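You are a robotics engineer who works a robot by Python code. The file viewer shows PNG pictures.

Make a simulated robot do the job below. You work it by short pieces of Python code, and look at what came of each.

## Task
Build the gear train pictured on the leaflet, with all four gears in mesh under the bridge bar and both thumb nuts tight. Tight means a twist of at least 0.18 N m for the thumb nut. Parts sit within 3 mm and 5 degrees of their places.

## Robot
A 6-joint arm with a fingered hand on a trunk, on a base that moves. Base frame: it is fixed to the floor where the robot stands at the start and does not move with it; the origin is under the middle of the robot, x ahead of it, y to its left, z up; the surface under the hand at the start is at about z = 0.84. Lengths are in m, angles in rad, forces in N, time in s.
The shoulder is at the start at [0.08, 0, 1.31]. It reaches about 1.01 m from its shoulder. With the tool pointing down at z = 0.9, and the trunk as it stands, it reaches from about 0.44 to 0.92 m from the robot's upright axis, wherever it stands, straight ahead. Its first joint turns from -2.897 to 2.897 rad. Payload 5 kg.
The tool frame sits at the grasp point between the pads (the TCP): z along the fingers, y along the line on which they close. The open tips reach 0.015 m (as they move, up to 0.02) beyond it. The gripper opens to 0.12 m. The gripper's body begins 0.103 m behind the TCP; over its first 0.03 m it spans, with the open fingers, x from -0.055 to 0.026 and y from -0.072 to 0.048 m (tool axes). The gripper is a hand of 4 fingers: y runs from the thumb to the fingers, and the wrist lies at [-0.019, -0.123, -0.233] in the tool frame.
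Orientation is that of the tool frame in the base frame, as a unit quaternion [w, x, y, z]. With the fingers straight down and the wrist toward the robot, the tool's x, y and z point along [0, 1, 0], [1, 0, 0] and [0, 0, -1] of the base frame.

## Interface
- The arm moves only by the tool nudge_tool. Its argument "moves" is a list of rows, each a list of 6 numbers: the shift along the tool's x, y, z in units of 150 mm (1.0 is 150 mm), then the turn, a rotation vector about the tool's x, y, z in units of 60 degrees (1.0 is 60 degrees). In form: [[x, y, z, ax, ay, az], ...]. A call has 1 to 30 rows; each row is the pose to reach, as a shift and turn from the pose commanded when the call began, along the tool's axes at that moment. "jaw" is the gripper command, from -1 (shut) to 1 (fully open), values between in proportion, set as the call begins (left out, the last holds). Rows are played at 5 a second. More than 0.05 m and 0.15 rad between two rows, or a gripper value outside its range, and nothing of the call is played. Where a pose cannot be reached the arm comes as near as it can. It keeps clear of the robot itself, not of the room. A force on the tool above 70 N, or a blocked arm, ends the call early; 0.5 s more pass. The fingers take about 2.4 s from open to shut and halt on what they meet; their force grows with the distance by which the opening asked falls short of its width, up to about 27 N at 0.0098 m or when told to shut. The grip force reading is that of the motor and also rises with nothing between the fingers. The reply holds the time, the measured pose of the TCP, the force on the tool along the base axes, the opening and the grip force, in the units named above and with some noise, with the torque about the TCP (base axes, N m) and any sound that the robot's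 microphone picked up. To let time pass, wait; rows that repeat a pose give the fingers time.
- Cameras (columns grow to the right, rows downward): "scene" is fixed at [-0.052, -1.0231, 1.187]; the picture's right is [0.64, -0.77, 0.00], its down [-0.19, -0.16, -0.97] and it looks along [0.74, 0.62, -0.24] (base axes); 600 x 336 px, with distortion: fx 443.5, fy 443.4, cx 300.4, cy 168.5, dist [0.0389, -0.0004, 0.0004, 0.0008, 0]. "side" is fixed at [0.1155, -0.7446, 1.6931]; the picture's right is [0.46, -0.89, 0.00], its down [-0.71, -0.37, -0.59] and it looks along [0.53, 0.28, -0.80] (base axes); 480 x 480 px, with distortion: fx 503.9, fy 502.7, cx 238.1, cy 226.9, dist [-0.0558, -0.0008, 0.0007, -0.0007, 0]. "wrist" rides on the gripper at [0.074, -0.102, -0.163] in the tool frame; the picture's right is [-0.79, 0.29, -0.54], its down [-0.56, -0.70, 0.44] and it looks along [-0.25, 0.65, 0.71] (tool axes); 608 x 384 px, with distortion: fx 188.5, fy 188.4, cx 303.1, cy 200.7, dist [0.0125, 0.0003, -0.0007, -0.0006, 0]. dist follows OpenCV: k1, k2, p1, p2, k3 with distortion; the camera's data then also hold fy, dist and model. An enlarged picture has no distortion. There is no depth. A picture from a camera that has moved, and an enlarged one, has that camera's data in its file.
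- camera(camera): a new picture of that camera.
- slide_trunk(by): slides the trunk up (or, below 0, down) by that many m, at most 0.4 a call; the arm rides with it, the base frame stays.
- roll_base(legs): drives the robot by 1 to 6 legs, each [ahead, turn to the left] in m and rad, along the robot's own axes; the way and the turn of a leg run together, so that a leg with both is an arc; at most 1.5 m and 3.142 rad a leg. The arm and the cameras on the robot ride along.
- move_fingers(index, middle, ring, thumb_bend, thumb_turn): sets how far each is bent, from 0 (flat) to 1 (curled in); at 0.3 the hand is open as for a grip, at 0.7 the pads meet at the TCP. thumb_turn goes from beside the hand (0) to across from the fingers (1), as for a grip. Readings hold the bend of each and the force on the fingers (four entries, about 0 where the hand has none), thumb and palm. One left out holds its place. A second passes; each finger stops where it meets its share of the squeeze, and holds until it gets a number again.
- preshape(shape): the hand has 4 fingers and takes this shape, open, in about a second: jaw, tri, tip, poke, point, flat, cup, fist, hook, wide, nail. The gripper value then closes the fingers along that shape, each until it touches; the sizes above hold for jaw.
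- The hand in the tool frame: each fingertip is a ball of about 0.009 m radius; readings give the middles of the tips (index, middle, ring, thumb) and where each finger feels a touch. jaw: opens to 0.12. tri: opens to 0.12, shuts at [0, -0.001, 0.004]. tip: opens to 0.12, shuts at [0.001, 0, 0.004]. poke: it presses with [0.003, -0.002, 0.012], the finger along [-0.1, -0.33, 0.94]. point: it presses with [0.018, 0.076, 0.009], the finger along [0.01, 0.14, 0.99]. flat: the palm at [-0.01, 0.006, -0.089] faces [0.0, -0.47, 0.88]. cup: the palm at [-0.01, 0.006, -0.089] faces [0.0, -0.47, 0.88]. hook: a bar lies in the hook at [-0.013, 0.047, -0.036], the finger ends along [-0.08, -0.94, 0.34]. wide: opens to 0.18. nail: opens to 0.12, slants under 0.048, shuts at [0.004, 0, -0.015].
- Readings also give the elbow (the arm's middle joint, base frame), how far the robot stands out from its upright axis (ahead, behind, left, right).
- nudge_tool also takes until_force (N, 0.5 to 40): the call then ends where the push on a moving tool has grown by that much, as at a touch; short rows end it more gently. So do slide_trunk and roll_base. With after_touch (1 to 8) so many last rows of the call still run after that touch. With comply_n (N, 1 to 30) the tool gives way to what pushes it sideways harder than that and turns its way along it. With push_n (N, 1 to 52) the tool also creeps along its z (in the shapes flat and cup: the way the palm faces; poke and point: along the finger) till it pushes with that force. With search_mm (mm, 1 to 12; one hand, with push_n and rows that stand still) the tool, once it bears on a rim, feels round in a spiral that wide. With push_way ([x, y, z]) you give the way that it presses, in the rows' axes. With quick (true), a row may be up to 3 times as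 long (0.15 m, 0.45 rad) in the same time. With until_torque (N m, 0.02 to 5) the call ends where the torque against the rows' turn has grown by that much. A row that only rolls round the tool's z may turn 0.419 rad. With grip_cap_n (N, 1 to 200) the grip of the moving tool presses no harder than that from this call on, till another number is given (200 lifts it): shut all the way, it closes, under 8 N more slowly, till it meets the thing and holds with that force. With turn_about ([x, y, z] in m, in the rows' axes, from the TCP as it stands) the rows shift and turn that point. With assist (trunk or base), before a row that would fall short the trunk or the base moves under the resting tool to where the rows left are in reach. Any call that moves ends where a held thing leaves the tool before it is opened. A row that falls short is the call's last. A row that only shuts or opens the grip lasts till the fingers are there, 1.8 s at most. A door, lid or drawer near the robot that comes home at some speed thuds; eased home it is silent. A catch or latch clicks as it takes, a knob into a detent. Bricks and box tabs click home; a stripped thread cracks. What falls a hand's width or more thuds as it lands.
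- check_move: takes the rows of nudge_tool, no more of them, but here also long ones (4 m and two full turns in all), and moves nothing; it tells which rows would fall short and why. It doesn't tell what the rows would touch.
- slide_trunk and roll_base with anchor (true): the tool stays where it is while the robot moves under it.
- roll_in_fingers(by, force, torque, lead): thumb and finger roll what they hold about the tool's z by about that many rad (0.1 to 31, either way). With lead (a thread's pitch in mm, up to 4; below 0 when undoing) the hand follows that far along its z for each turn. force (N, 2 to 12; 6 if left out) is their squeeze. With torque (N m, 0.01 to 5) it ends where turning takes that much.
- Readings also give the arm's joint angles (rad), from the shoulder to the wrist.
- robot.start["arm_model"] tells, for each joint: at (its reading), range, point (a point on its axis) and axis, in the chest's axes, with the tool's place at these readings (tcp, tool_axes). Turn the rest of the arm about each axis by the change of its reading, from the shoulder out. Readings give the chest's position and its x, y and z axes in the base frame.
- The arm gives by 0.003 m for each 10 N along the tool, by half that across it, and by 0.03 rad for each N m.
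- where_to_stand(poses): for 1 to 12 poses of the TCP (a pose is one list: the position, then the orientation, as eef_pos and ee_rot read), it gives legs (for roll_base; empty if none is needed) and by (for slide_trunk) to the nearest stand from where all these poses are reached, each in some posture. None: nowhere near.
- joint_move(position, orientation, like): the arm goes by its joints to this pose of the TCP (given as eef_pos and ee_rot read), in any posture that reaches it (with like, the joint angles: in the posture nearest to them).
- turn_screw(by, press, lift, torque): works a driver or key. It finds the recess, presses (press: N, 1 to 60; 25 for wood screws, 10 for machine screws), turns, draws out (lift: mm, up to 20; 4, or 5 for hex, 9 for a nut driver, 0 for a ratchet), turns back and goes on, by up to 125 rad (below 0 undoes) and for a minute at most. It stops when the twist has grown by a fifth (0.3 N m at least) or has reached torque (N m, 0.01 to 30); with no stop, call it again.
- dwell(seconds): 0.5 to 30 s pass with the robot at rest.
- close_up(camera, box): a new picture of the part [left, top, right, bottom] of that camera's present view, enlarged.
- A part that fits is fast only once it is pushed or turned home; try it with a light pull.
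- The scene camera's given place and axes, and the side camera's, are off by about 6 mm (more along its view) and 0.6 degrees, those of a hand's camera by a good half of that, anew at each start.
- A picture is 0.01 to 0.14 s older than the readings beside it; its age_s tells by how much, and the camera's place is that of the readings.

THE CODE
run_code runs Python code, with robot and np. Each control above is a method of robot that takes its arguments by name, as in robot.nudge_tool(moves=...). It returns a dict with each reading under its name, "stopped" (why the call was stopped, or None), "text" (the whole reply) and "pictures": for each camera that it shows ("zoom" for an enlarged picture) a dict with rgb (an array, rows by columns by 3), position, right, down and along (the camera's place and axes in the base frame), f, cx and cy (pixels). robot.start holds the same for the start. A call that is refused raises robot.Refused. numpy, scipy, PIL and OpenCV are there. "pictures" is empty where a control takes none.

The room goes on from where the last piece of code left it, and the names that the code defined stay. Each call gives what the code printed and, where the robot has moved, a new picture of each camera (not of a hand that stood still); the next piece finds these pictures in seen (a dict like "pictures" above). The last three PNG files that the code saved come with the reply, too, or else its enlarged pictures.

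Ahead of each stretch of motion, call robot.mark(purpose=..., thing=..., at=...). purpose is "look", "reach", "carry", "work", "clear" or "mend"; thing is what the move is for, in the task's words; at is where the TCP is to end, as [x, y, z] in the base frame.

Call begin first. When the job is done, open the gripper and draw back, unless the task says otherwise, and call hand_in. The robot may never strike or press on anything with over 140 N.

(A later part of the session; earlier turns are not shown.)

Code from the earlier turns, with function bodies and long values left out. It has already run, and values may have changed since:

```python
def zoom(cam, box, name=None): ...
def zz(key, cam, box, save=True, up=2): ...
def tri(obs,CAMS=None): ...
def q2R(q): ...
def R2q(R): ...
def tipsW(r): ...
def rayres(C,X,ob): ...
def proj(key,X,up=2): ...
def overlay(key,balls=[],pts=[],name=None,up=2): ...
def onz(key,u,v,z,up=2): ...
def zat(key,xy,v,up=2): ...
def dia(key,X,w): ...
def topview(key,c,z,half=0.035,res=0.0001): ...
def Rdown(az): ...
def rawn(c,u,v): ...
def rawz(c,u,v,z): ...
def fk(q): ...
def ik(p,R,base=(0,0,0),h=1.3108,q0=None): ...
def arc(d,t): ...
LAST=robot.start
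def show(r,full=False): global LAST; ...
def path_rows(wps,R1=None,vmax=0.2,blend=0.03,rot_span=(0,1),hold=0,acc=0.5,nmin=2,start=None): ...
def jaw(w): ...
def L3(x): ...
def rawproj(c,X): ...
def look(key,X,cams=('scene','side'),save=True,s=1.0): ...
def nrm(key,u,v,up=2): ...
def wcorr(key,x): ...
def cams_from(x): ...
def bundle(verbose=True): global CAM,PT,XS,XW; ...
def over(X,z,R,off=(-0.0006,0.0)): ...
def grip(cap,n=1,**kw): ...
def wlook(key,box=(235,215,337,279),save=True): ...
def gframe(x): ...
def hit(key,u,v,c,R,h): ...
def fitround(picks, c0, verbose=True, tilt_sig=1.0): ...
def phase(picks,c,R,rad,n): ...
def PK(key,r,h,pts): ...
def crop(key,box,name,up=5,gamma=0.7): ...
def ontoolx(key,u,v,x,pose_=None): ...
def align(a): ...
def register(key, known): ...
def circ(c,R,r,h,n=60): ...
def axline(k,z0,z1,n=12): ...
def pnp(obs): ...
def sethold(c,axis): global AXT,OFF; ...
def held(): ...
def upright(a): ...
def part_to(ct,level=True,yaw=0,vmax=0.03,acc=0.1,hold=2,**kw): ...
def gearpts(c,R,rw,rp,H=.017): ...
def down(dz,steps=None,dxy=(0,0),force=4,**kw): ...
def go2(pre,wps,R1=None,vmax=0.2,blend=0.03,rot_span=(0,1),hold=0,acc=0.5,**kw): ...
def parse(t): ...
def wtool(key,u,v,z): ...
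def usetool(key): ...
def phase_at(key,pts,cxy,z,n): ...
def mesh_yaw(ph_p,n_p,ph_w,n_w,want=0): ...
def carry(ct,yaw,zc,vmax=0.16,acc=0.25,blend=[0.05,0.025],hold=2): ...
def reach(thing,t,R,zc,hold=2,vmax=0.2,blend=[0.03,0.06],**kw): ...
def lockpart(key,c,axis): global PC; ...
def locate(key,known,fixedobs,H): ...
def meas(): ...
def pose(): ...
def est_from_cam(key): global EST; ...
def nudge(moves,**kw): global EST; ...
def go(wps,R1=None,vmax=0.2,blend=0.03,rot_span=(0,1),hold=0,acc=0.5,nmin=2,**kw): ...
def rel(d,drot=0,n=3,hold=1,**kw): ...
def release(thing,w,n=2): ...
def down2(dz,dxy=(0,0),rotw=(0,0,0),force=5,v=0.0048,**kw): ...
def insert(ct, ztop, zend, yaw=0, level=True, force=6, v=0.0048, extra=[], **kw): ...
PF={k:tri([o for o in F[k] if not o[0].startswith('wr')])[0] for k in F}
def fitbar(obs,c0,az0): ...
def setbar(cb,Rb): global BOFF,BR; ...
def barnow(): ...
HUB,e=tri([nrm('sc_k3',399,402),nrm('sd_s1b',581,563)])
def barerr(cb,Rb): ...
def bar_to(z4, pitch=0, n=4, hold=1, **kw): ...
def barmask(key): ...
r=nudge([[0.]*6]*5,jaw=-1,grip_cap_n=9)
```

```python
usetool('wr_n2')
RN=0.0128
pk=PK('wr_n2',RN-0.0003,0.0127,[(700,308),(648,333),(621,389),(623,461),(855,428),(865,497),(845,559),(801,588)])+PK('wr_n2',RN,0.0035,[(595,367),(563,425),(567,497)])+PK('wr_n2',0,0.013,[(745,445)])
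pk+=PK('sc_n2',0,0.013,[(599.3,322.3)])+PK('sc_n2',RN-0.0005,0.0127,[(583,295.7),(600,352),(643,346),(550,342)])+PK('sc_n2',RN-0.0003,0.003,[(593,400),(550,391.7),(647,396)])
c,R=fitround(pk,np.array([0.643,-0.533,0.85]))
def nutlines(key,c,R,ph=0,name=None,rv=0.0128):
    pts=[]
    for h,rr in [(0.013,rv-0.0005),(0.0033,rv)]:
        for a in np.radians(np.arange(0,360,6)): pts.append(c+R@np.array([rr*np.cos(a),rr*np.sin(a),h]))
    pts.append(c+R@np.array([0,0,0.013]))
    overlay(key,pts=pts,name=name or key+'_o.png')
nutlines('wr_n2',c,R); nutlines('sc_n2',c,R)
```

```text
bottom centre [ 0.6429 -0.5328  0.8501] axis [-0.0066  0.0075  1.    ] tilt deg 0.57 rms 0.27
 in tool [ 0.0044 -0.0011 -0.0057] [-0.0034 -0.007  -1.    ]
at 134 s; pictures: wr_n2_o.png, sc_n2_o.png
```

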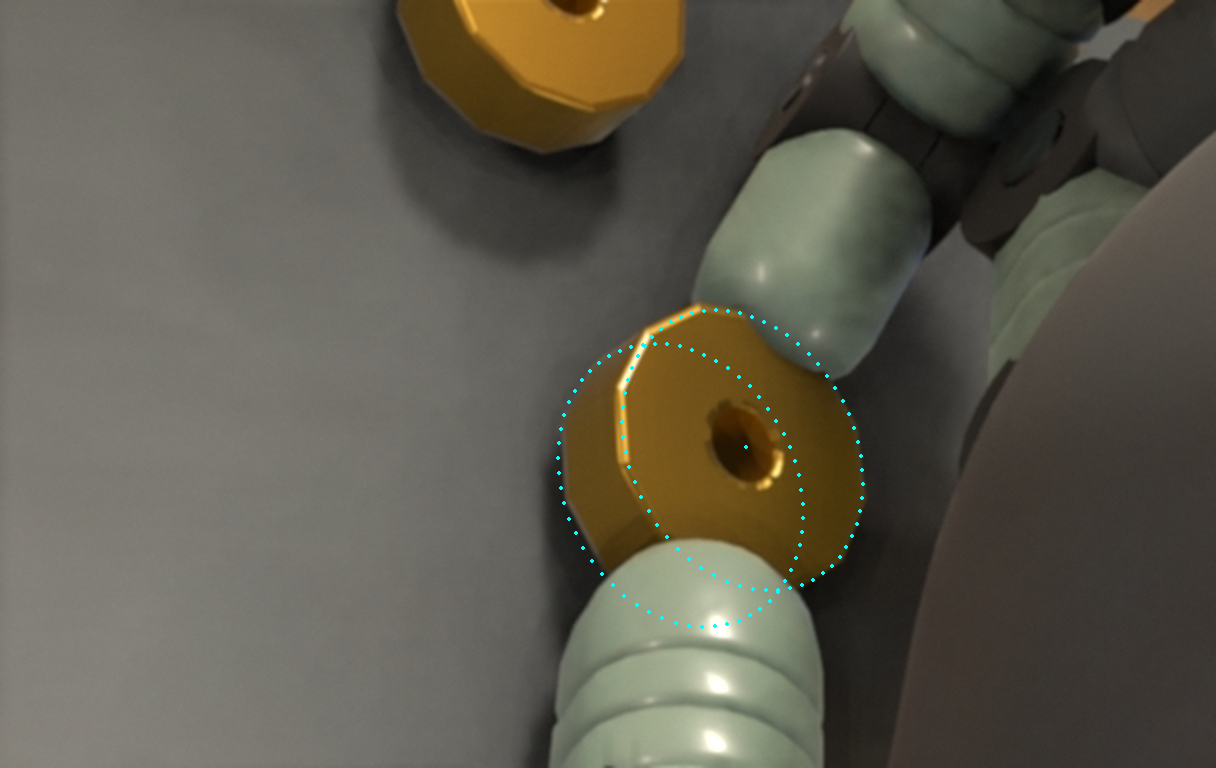

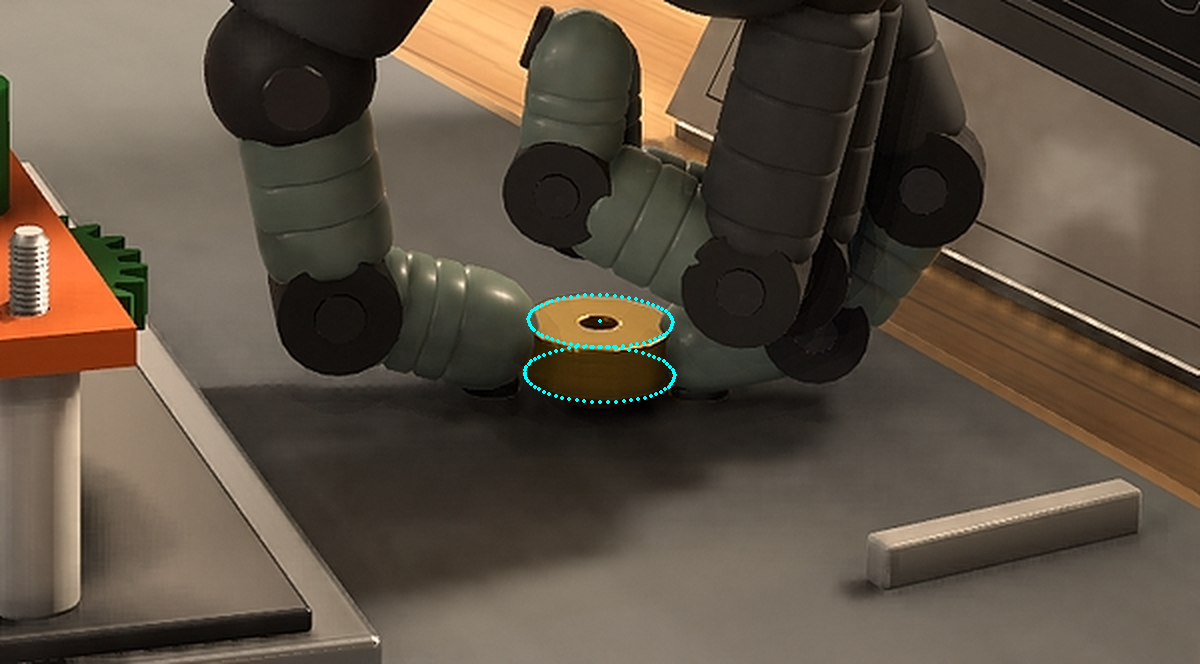

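```python
sethold(c,R[:,2])
PB=np.array([0.4897,-0.5384,0.9234]); PA=np.array([0.5954,-0.3868,0.9234])
print(PF['postB'] if 'postB' in PF else PF.keys())
ct=PB+[0,0,0.005]
robot.mark(purpose='carry',thing='thumb nut',at=L3(ct+[-0.003,-0.003,-0.0057]))
r=carry(ct,17.5,0.948,blend=[0.045,0.018])
wlook('n3',(245,195,347,259))
look('n3',PB+[0,0,0.005])
```

```text
[ 0.4897 -0.5384  0.9234]
t 136.9 pos [0.4888, -0.5431, 0.9235] az -35.64 zax [-0.0116  0.0008] F [-0.3, 0.2, -0.1] T [0.01, 0.03, -0.04] w 0.0188 gf 9.0 ff [8.5, 0.1, 0.0, 0.0, 8.7, 0.1] stop None
   | mean force: [-0.13, -0.13, -0.78]
   | touch: [[0.0053, 0.012, -0.0142], -, -, [0.0021, -0.0132, -0.0169]]
   | joints allow a turn about the tool's z of: [1.396, -1.047]
   reading - commanded mm [ 0.8 -0.5  0.7]
   part error mm [ 0.22 -0.12  0.29] axis [0.0016 0.0002 1.    ]
at 137 s; pictures: scene, wrist, side, wr_n3.png, sc_n3.png, sd_n3.png
```

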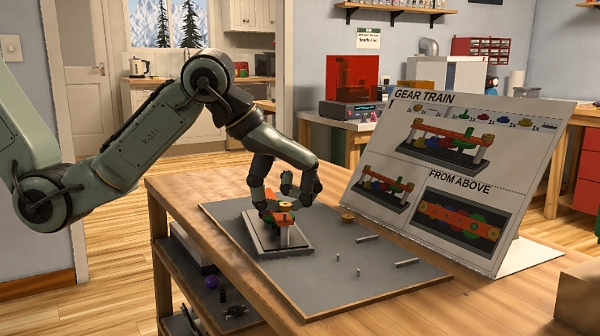

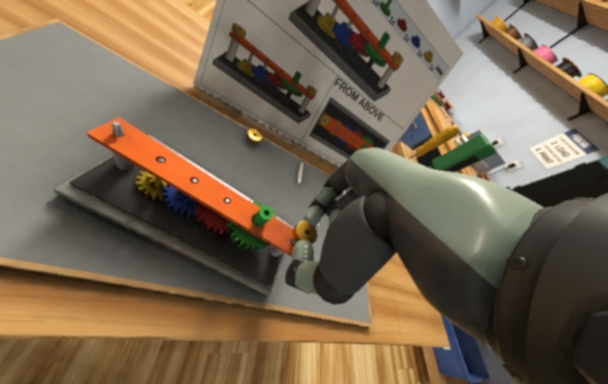

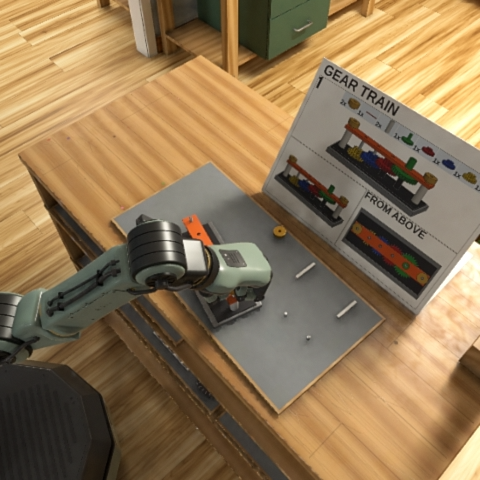

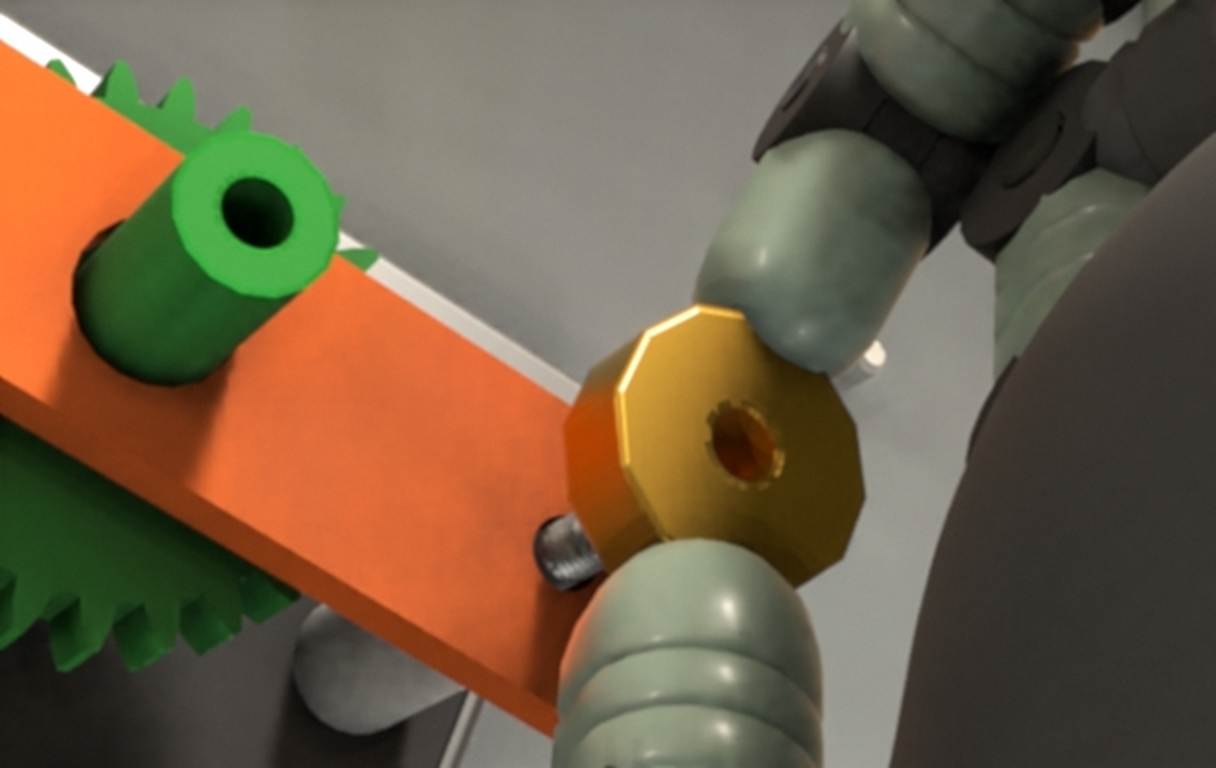

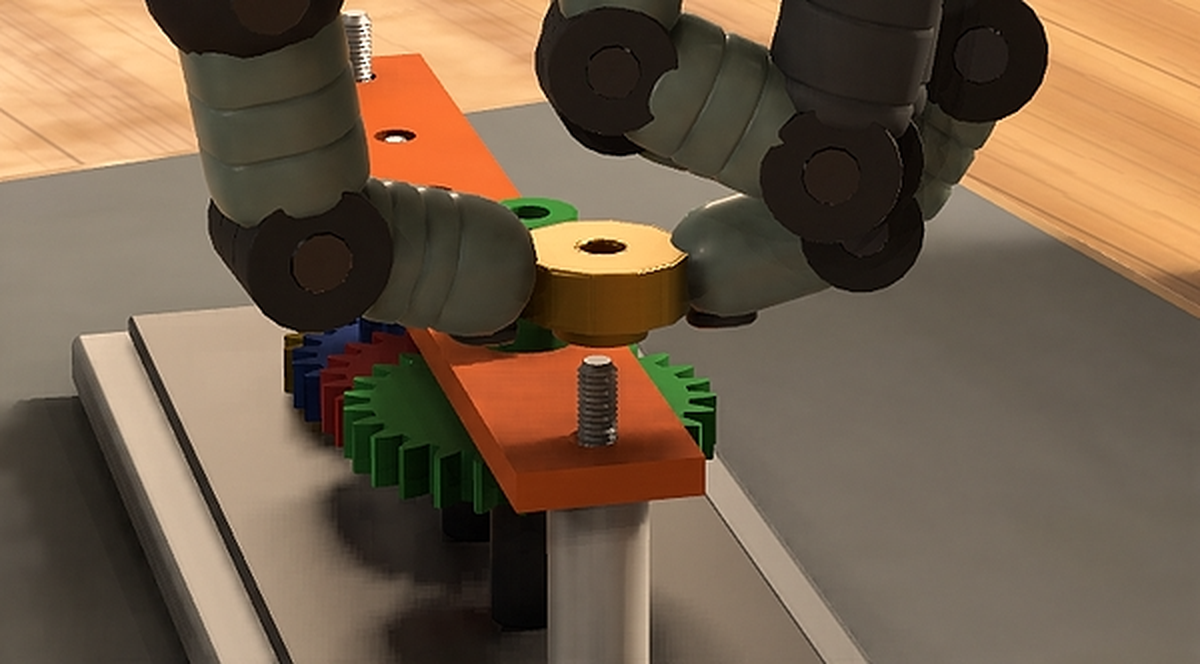

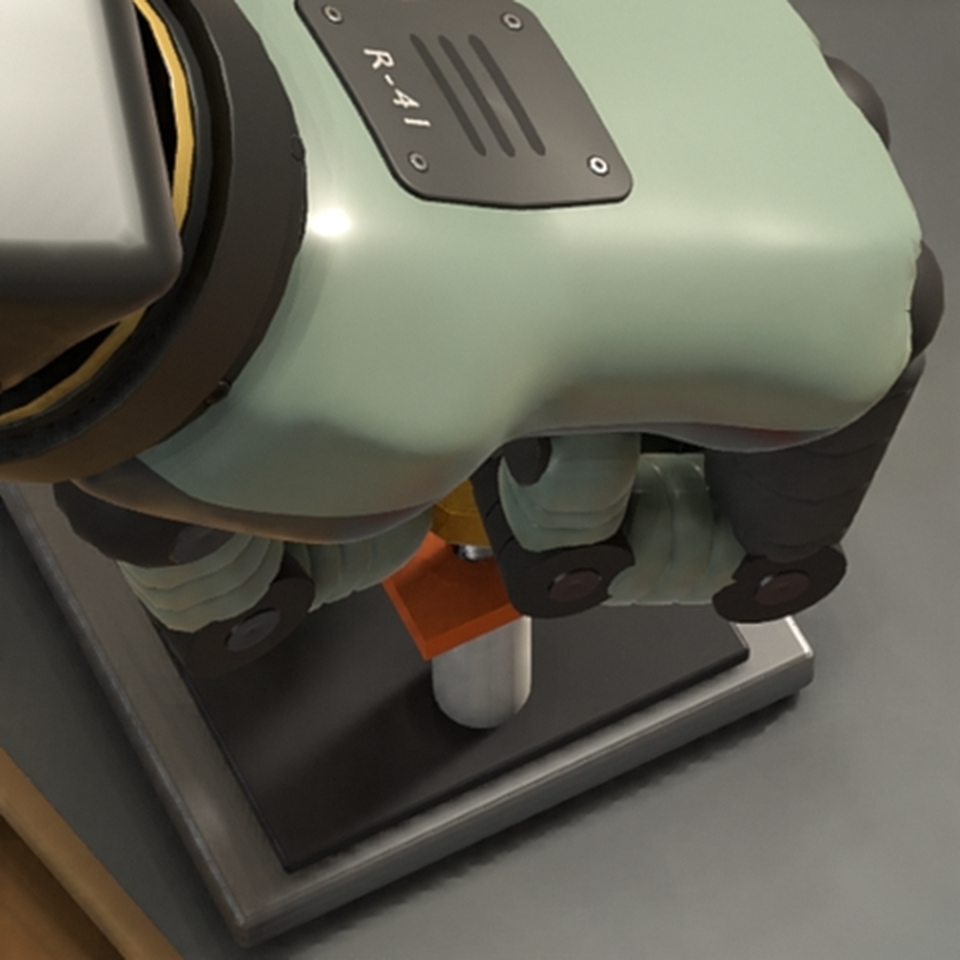

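```python
crop('sc_n3',(500,200,710,460),'c1.png',up=7,gamma=0.7)
crop('wr_n3',(510,280,890,620),'c2.png',up=5,gamma=0.7)
crop('sd_n3',(400,460,560,600),'c3.png',up=8,gamma=0.6)
print(HUB, proj('sc_n3',PB), proj('wr_n3',[PB[0],PB[1],0.911]), proj('wr_n3',[HUB[0],HUB[1],0.931]))
```

```text
[ 0.5152 -0.5017  0.9315] (array([597.264 , 359.6962]), np.float64(6869.081747455331)) (array([576.6618, 551.5246]), np.float64(10610.826531003404)) (array([264.8159, 215.4388]), np.float64(12113.567280933315))
at 137 s; pictures: c1.png, c2.png, c3.png
```

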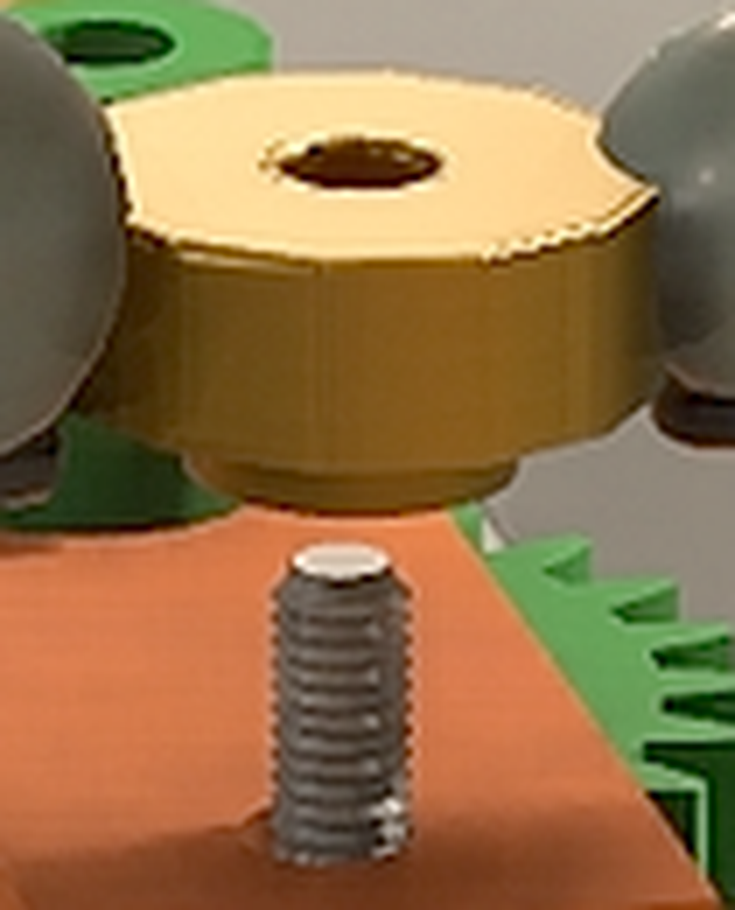

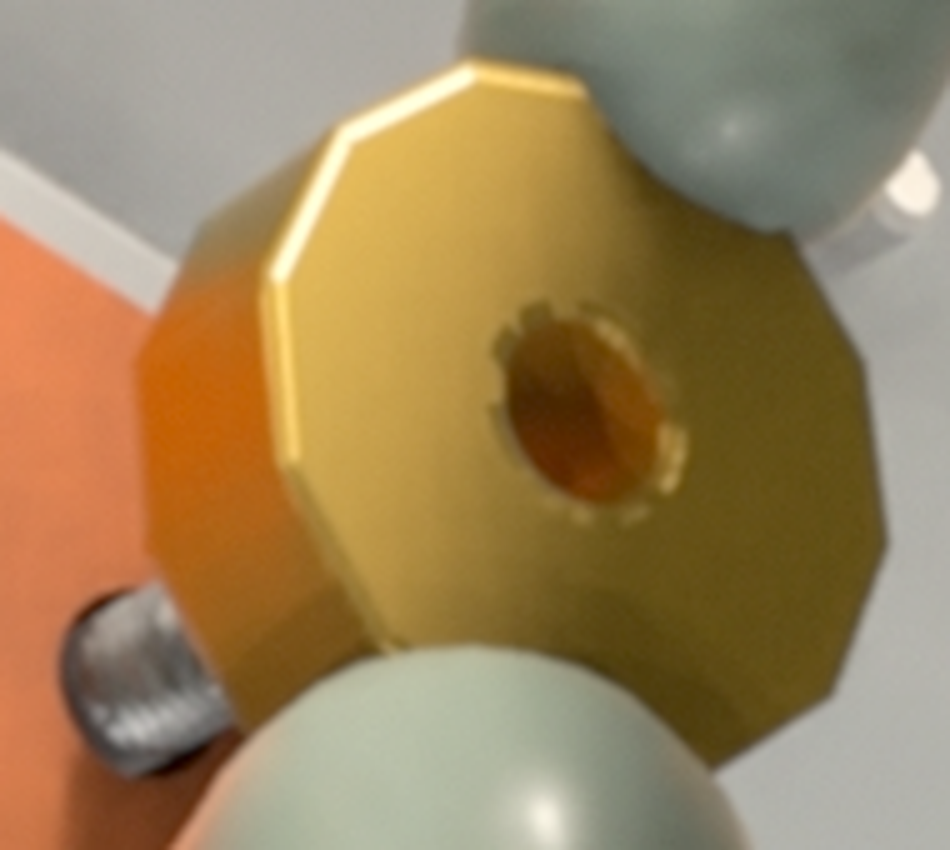

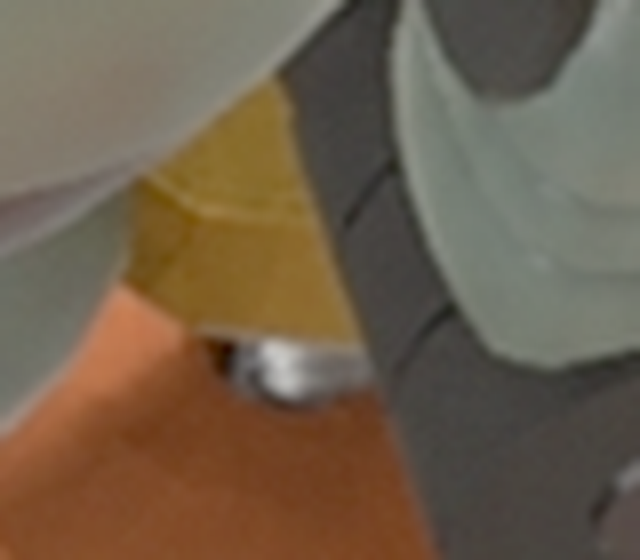

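```python
def cv(box,up): return lambda pts:[(box[0]+(x+0.5)*2/up-0.5,box[1]+(y+0.5)*2/up-0.5) for x,y in pts]
w=cv((510,280),5); s=cv((500,200),7); d=cv((400,460),8)
usetool('wr_n3')
print('tool-based post base',onz('wr_n3',*w([(148,682)])[0],0.911),'hub',onz('wr_n3',257,212,0.9312))
register('wr_n3',[(np.array([PB[0],PB[1],0.911]),w([(148,682)])[0]),(np.array([HUB[0],HUB[1],0.9312]),(257,212))])
pk=PK('wr_n3',RN-0.0002,0.0127,w([(474,69),(342,135),(275,275),(290,462)]))+PK('wr_n3',RN-0.0002,0.0127,w([(864,368),(888,542),(833,694)]))+PK('wr_n3',RN,0.0034,w([(205,218),(135,360),(146,548)]))+PK('wr_n3',0,0.013,w([(587,411)]))
pk+=PK('sc_n3',0,0.013,s([(358,162)]))+PK('sc_n3',RN-0.0004,0.0127,s([(350,70),(320,262),(480,260),(175,252),(600,235)]))+PK('sc_n3',RN-0.0002,0.003,s([(320,471),(480,462),(185,452),(590,437)]))+PK('sc_n3',0.007,0.0,s([(352,517),(250,503),(450,505)]))
c,R=fitround(pk,held()[0])
print('nut - post mm',(c-PB)*1000)
print('held est',held())
nutlines('wr_n3',c,R); nutlines('sc_n3',c,R); nutlines('sd_n3',c,R)
```

```text
tool-based post base [ 0.4895 -0.539   0.911 ] hub [ 0.5153 -0.5021  0.9312]
reg [-0.0856 -0.7981 -0.0026] [ 0.04 -0.11 -0.02  0.12]
bottom centre [ 0.4903 -0.5385  0.9278] axis [0.0245 0.0024 0.9997] tilt deg 1.41 rms 0.31
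 in tool [ 0.0046 -0.0008 -0.0048] [ 0.0116  0.0104 -0.9999]
nut - post mm [ 0.5507 -0.1352  4.4249]
held est (array([ 0.4899, -0.5385,  0.9287]), array([0.0016, 0.0002, 1.    ]))
at 137 s; pictures: wr_n3_o.png, sc_n3_o.png, sd_n3_o.png
```

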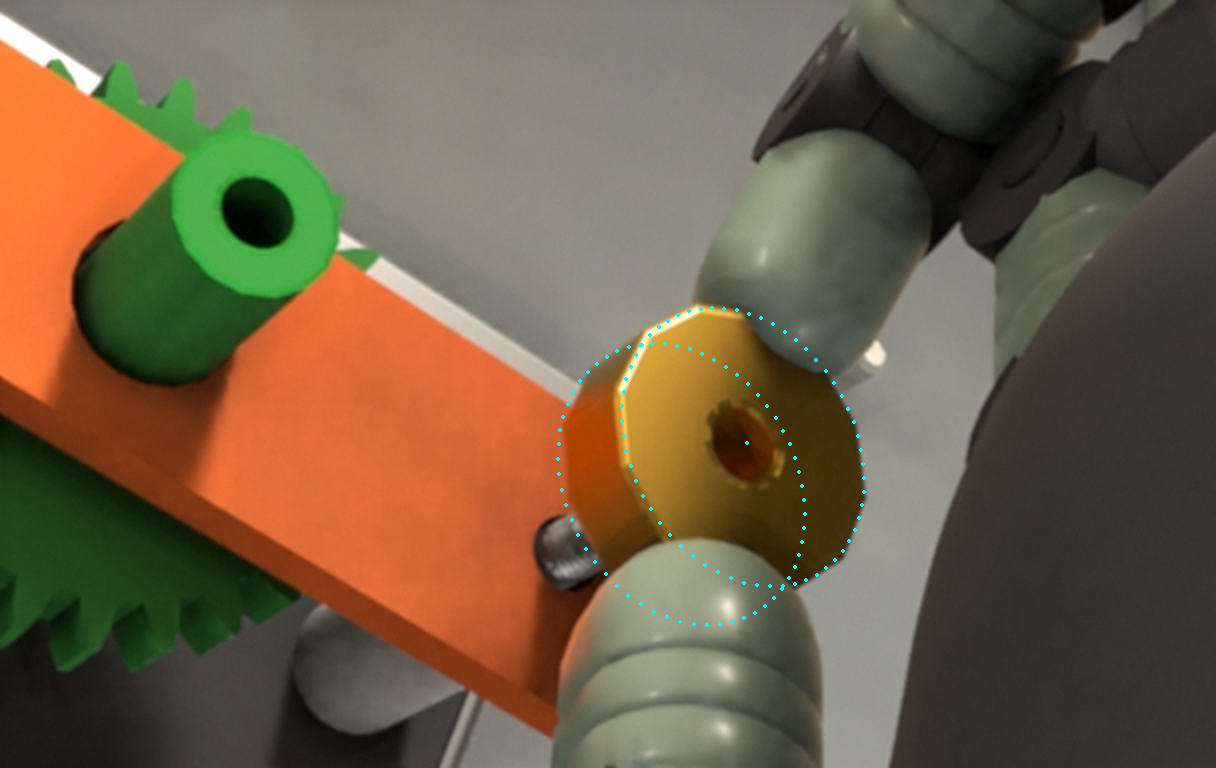

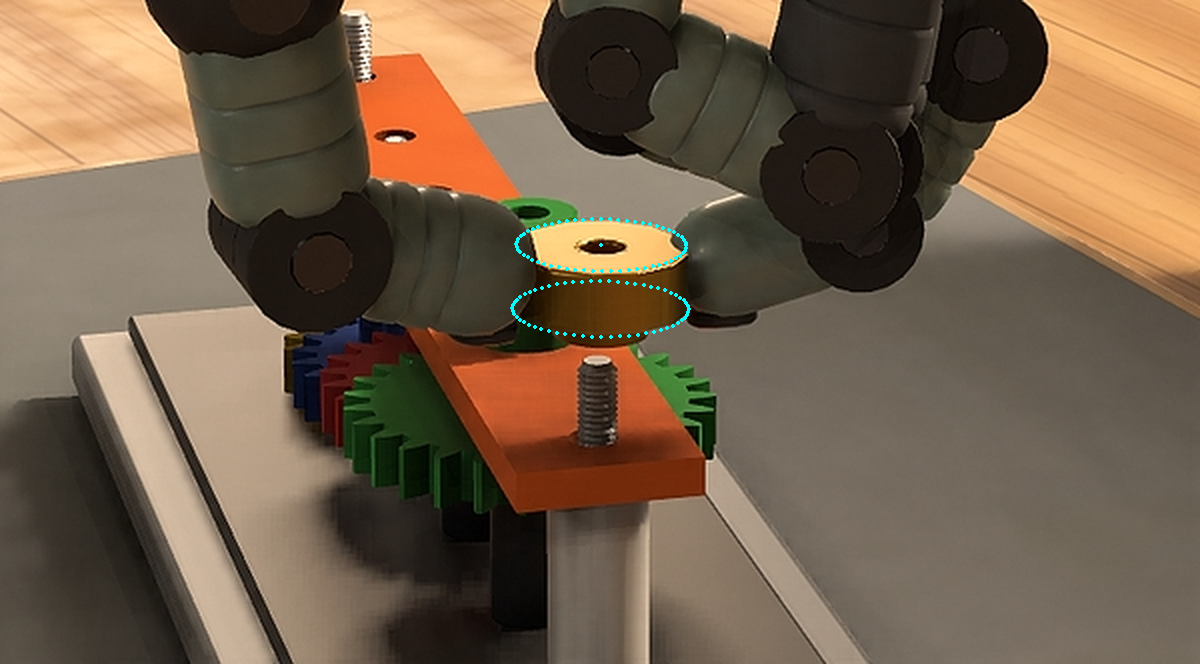

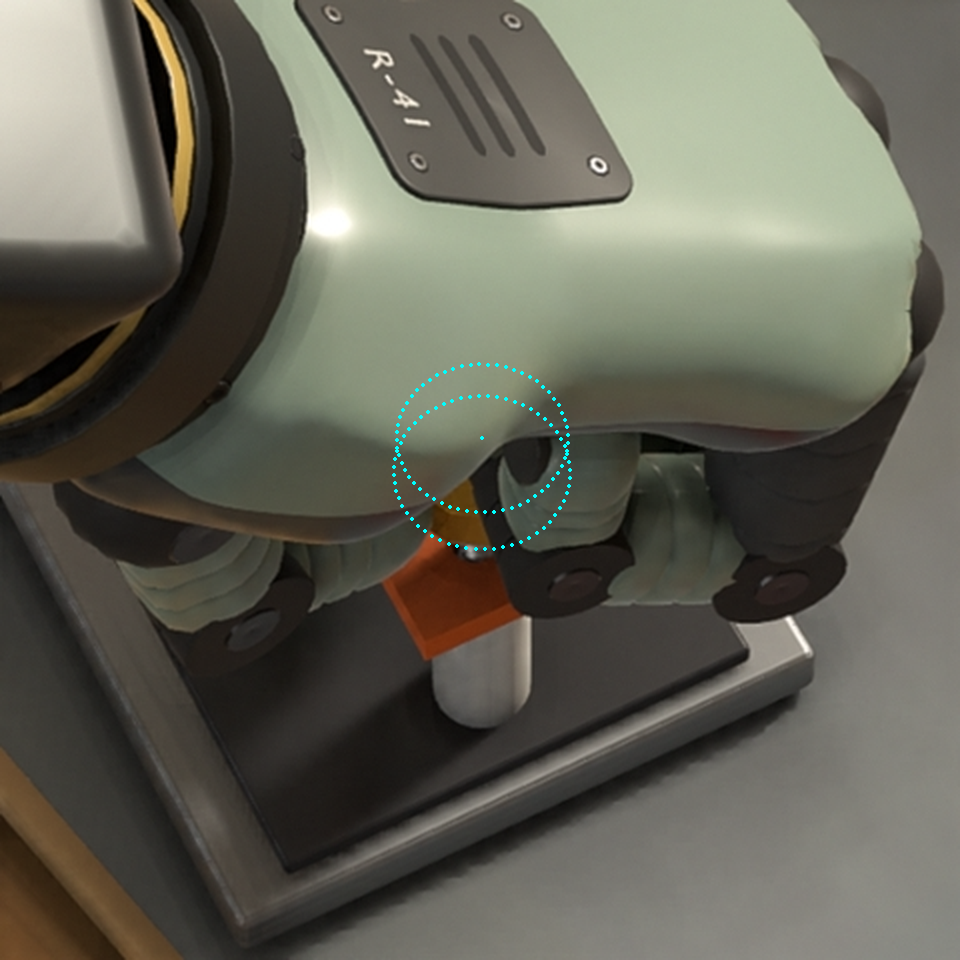

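```python
p,Rt=pose()
ax=0.35*R[:,2]+0.65*(-Rt[:,2])
sethold(c,ax)
robot.mark(purpose='carry',thing='thumb nut',at=L3(p+[-0.0005,0,-0.0055]))
r=insert(PB,PB[2]+0.003,PB[2]-0.004,force=3)
print(r['text'])
wlook('n4',(245,195,347,259))
look('n4',PB+[0,0,0.005],cams=('scene',))
crop('sc_n4',(500,220,710,480),'c1.png',up=7,gamma=0.7)
```

```text
t 139.2 pos [0.4883, -0.5411, 0.9146] az -35.49 zax [0.0018 0.0009] F [1.3, -0.7, -0.5] T [-0.03, -0.02, 0.0] w 0.0193 gf 4.3 ff [6.1, 0.0, 0.0, 0.0, 6.1, 0.1] stop None
   | touch: [[0.006, 0.0118, -0.0136], -, -, [0.0021, -0.0127, -0.0172]]
   | joints allow a turn about the tool's z of: [1.571, -1.047]
   reading - commanded mm [0.6 1.5 0. ]
   part at (array([ 0.4899, -0.538 ,  0.9194]), array([0.0014, 0.0001, 1.    ]))
time: 139.2
eef_pos: [0.4883, -0.5411, 0.9146]
ee_rot: [0.0, 0.889, 0.458, 0.001]
force: [1.3, -0.7, -0.5]
torque: [-0.03, -0.02, 0.0]
grip_width: 0.0193
grip_force: 4.3
shape: nail
bend: [0.73, 1.0, 1.0, 0.48, 1.0]
finger forces: [6.1, 0.0, 0.0, 0.0, 6.1, 0.1]
fingertips: [[0.0043, 0.0179, -0.0135], [-0.0127, -0.003, -0.0686], [-0.0326, -0.006, -0.0763], [0.0033, -0.0216, -0.0172]]
touch: [[0.006, 0.0118, -0.0136], -, -, [0.0021, -0.0127, -0.0172]]
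joint angles: [0.363, 0.393, 0.0, 1.911, 0.255, -1.696, -0.312]
elbow: [0.2365, -0.2426, 0.9487]
joints allow a turn about the tool's z of: [1.571, -1.047]
trunk travel left (down, up): [-0.589, 0.251]
robot x, y, heading: [0.0785, -0.0255, -0.68]
stands out: [0.71, 0.296, 0.338, 0.338]
chest position: [0.0793, -0.0281, 1.3109]
chest axes: [[0.7749, -0.6321, 0.0], [0.6321, 0.7749, 0.0002], [-0.0001, -0.0002, 1.0]]
at 139 s; pictures: scene, wrist, side, wr_n4.png, sc_n4.png, c1.png
```

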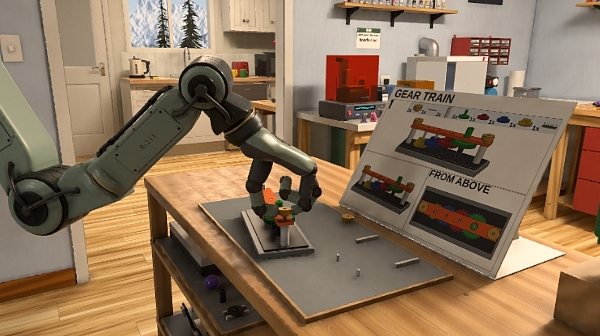

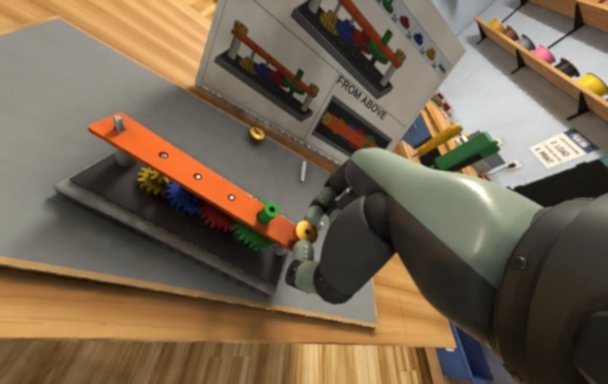

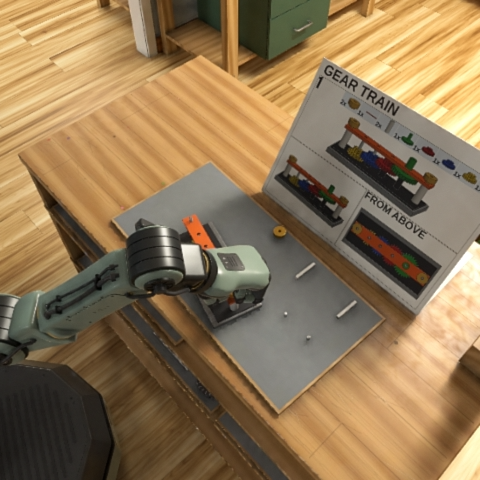

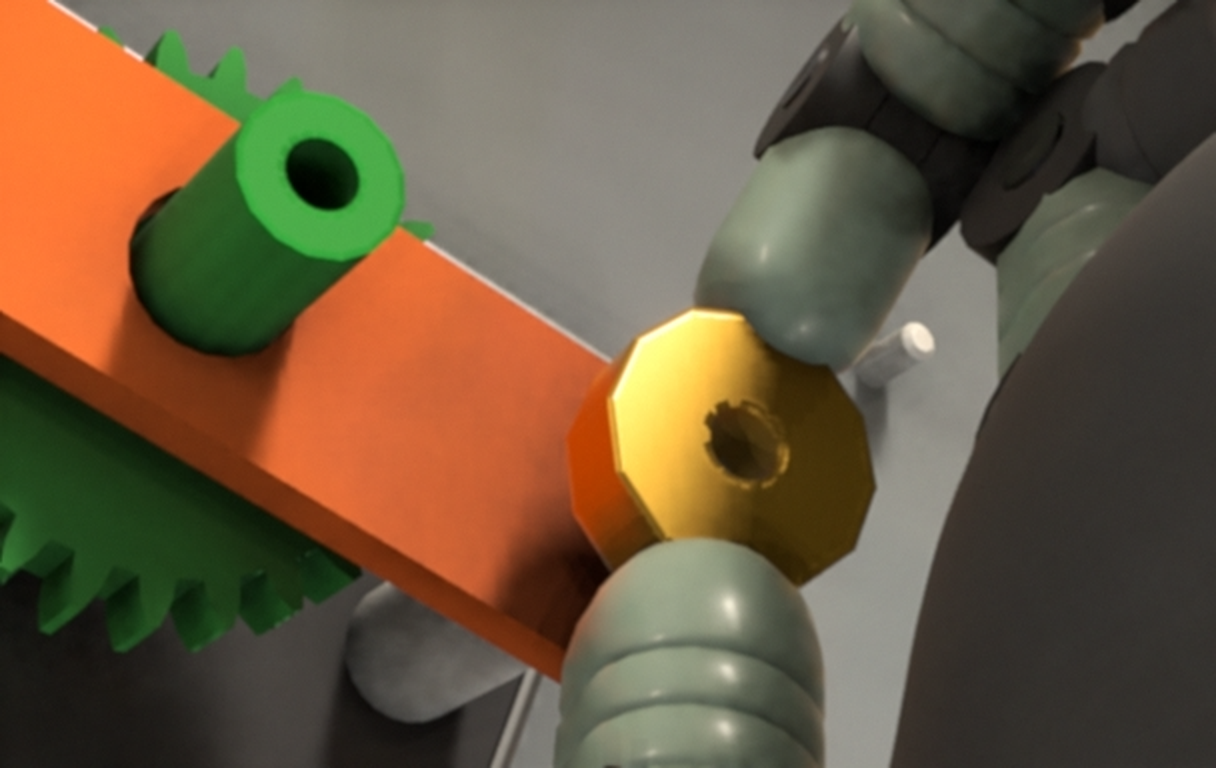

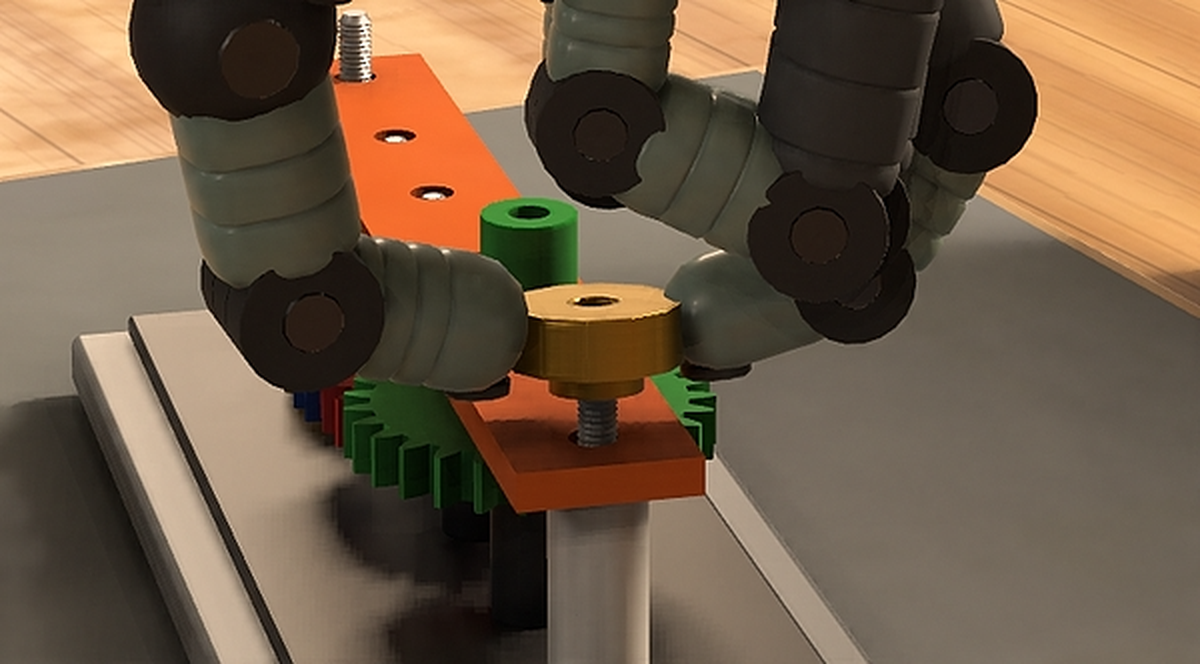

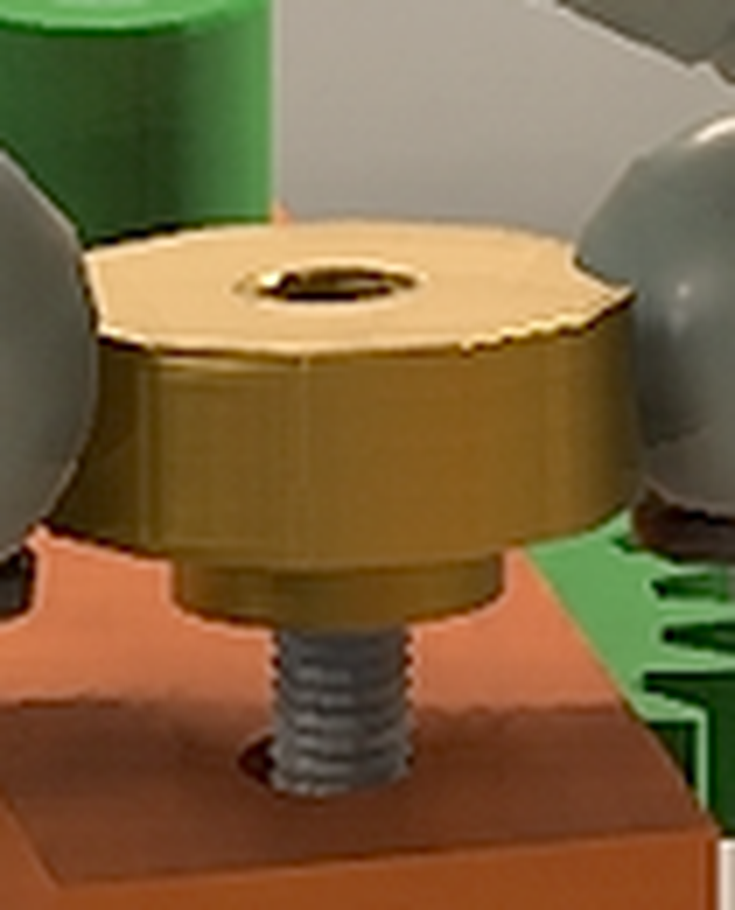

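```python
crop('wr_n4',(510,280,890,620),'c2.png',up=5,gamma=0.7)
look('n4',PB+[0,0,0.005],cams=('side',),save=False)
crop('sd_n4',(400,460,560,600),'c3.png',up=8,gamma=0.6)
```

```text
at 139 s; pictures: c2.png, c3.png
```

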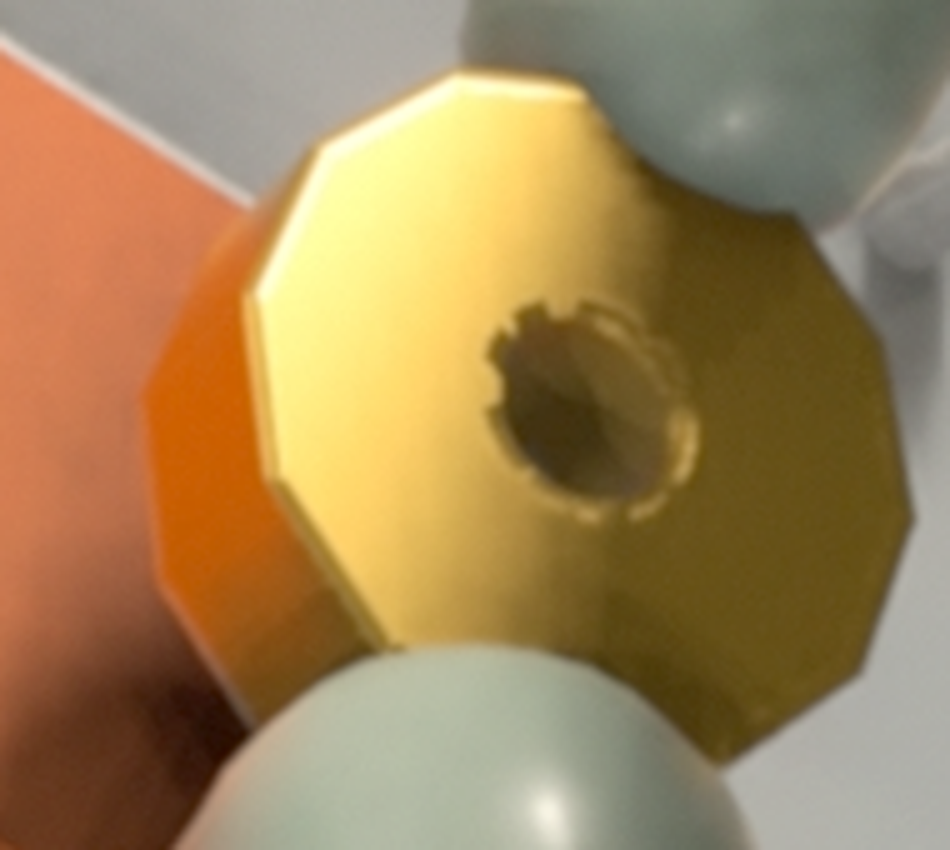

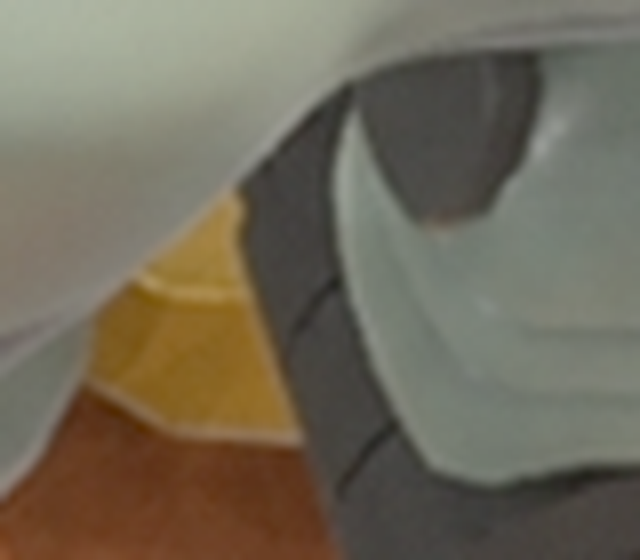

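```python
w=cv((510,280),5); s=cv((500,220),7); d=cv((400,460),8)
usetool('wr_n4')
print('hub',onz('wr_n4',321,174,0.9312))
register('wr_n4',[(np.array([HUB[0],HUB[1],0.9312]),(321,174))])
pk=PK('wr_n4',RN-0.0002,0.0127,w([(458,80),(323,153),(254,300),(272,478)]))+PK('wr_n4',RN-0.0002,0.0127,w([(884,345),(915,520),(862,672),(722,765)]))+PK('wr_n4',RN,0.0034,w([(141,400),(160,585)]))+PK('wr_n4',0,0.013,w([(592,411)]))
pk+=PK('sc_n4',0,0.013,s([(333,283)]))+PK('sc_n4',RN-0.0004,0.0127,s([(340,220),(303,356),(465,348),(155,349),(585,325)]))+PK('sc_n4',RN-0.0002,0.003,s([(305,568),(470,556),(160,556),(585,535)]))+PK('sc_n4',0.007,0.0,s([(340,628),(230,620),(450,616)]))
pk+=PK('sd_n4',RN-0.0002,0.003,d([(172,432),(290,441)]))+PK('sd_n4',RN-0.0002,0.0127,d([(168,292)]))
c,R=fitround(pk,held()[0])
print('nut - post mm',(c-PB)*1000)
p,Rt=pose()
for h in [0,0.004,0.009,0.013]: print(h,'axis point - post axis, tool xy mm',(Rt.T@(c+R[:,2]*h-PB))[:2]*1000)
nutlines('wr_n4',c,R); nutlines('sc_n4',c,R)
```

```text
hub [ 0.5147 -0.5037  0.9312]
reg [0.8874 0.662  0.0429] [-0.03 -0.03]
bottom centre [ 0.4896 -0.5381  0.9191] axis [0.089  0.104  0.9906] tilt deg 7.87 rms 0.31
 in tool [ 0.0044 -0.0009 -0.0045] [ 0.1395  0.0148 -0.9901]
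nut - post mm [-0.0581  0.2731 -4.2544]
0 axis point - post axis, tool xy mm [ 0.1754 -0.2166]
0.004 axis point - post axis, tool xy mm [ 0.7332 -0.1575]
0.009 axis point - post axis, tool xy mm [ 1.4305 -0.0838]
0.013 axis point - post axis, tool xy mm [ 1.9884 -0.0248]
at 139 s; pictures: wr_n4_o.png, sc_n4_o.png
```

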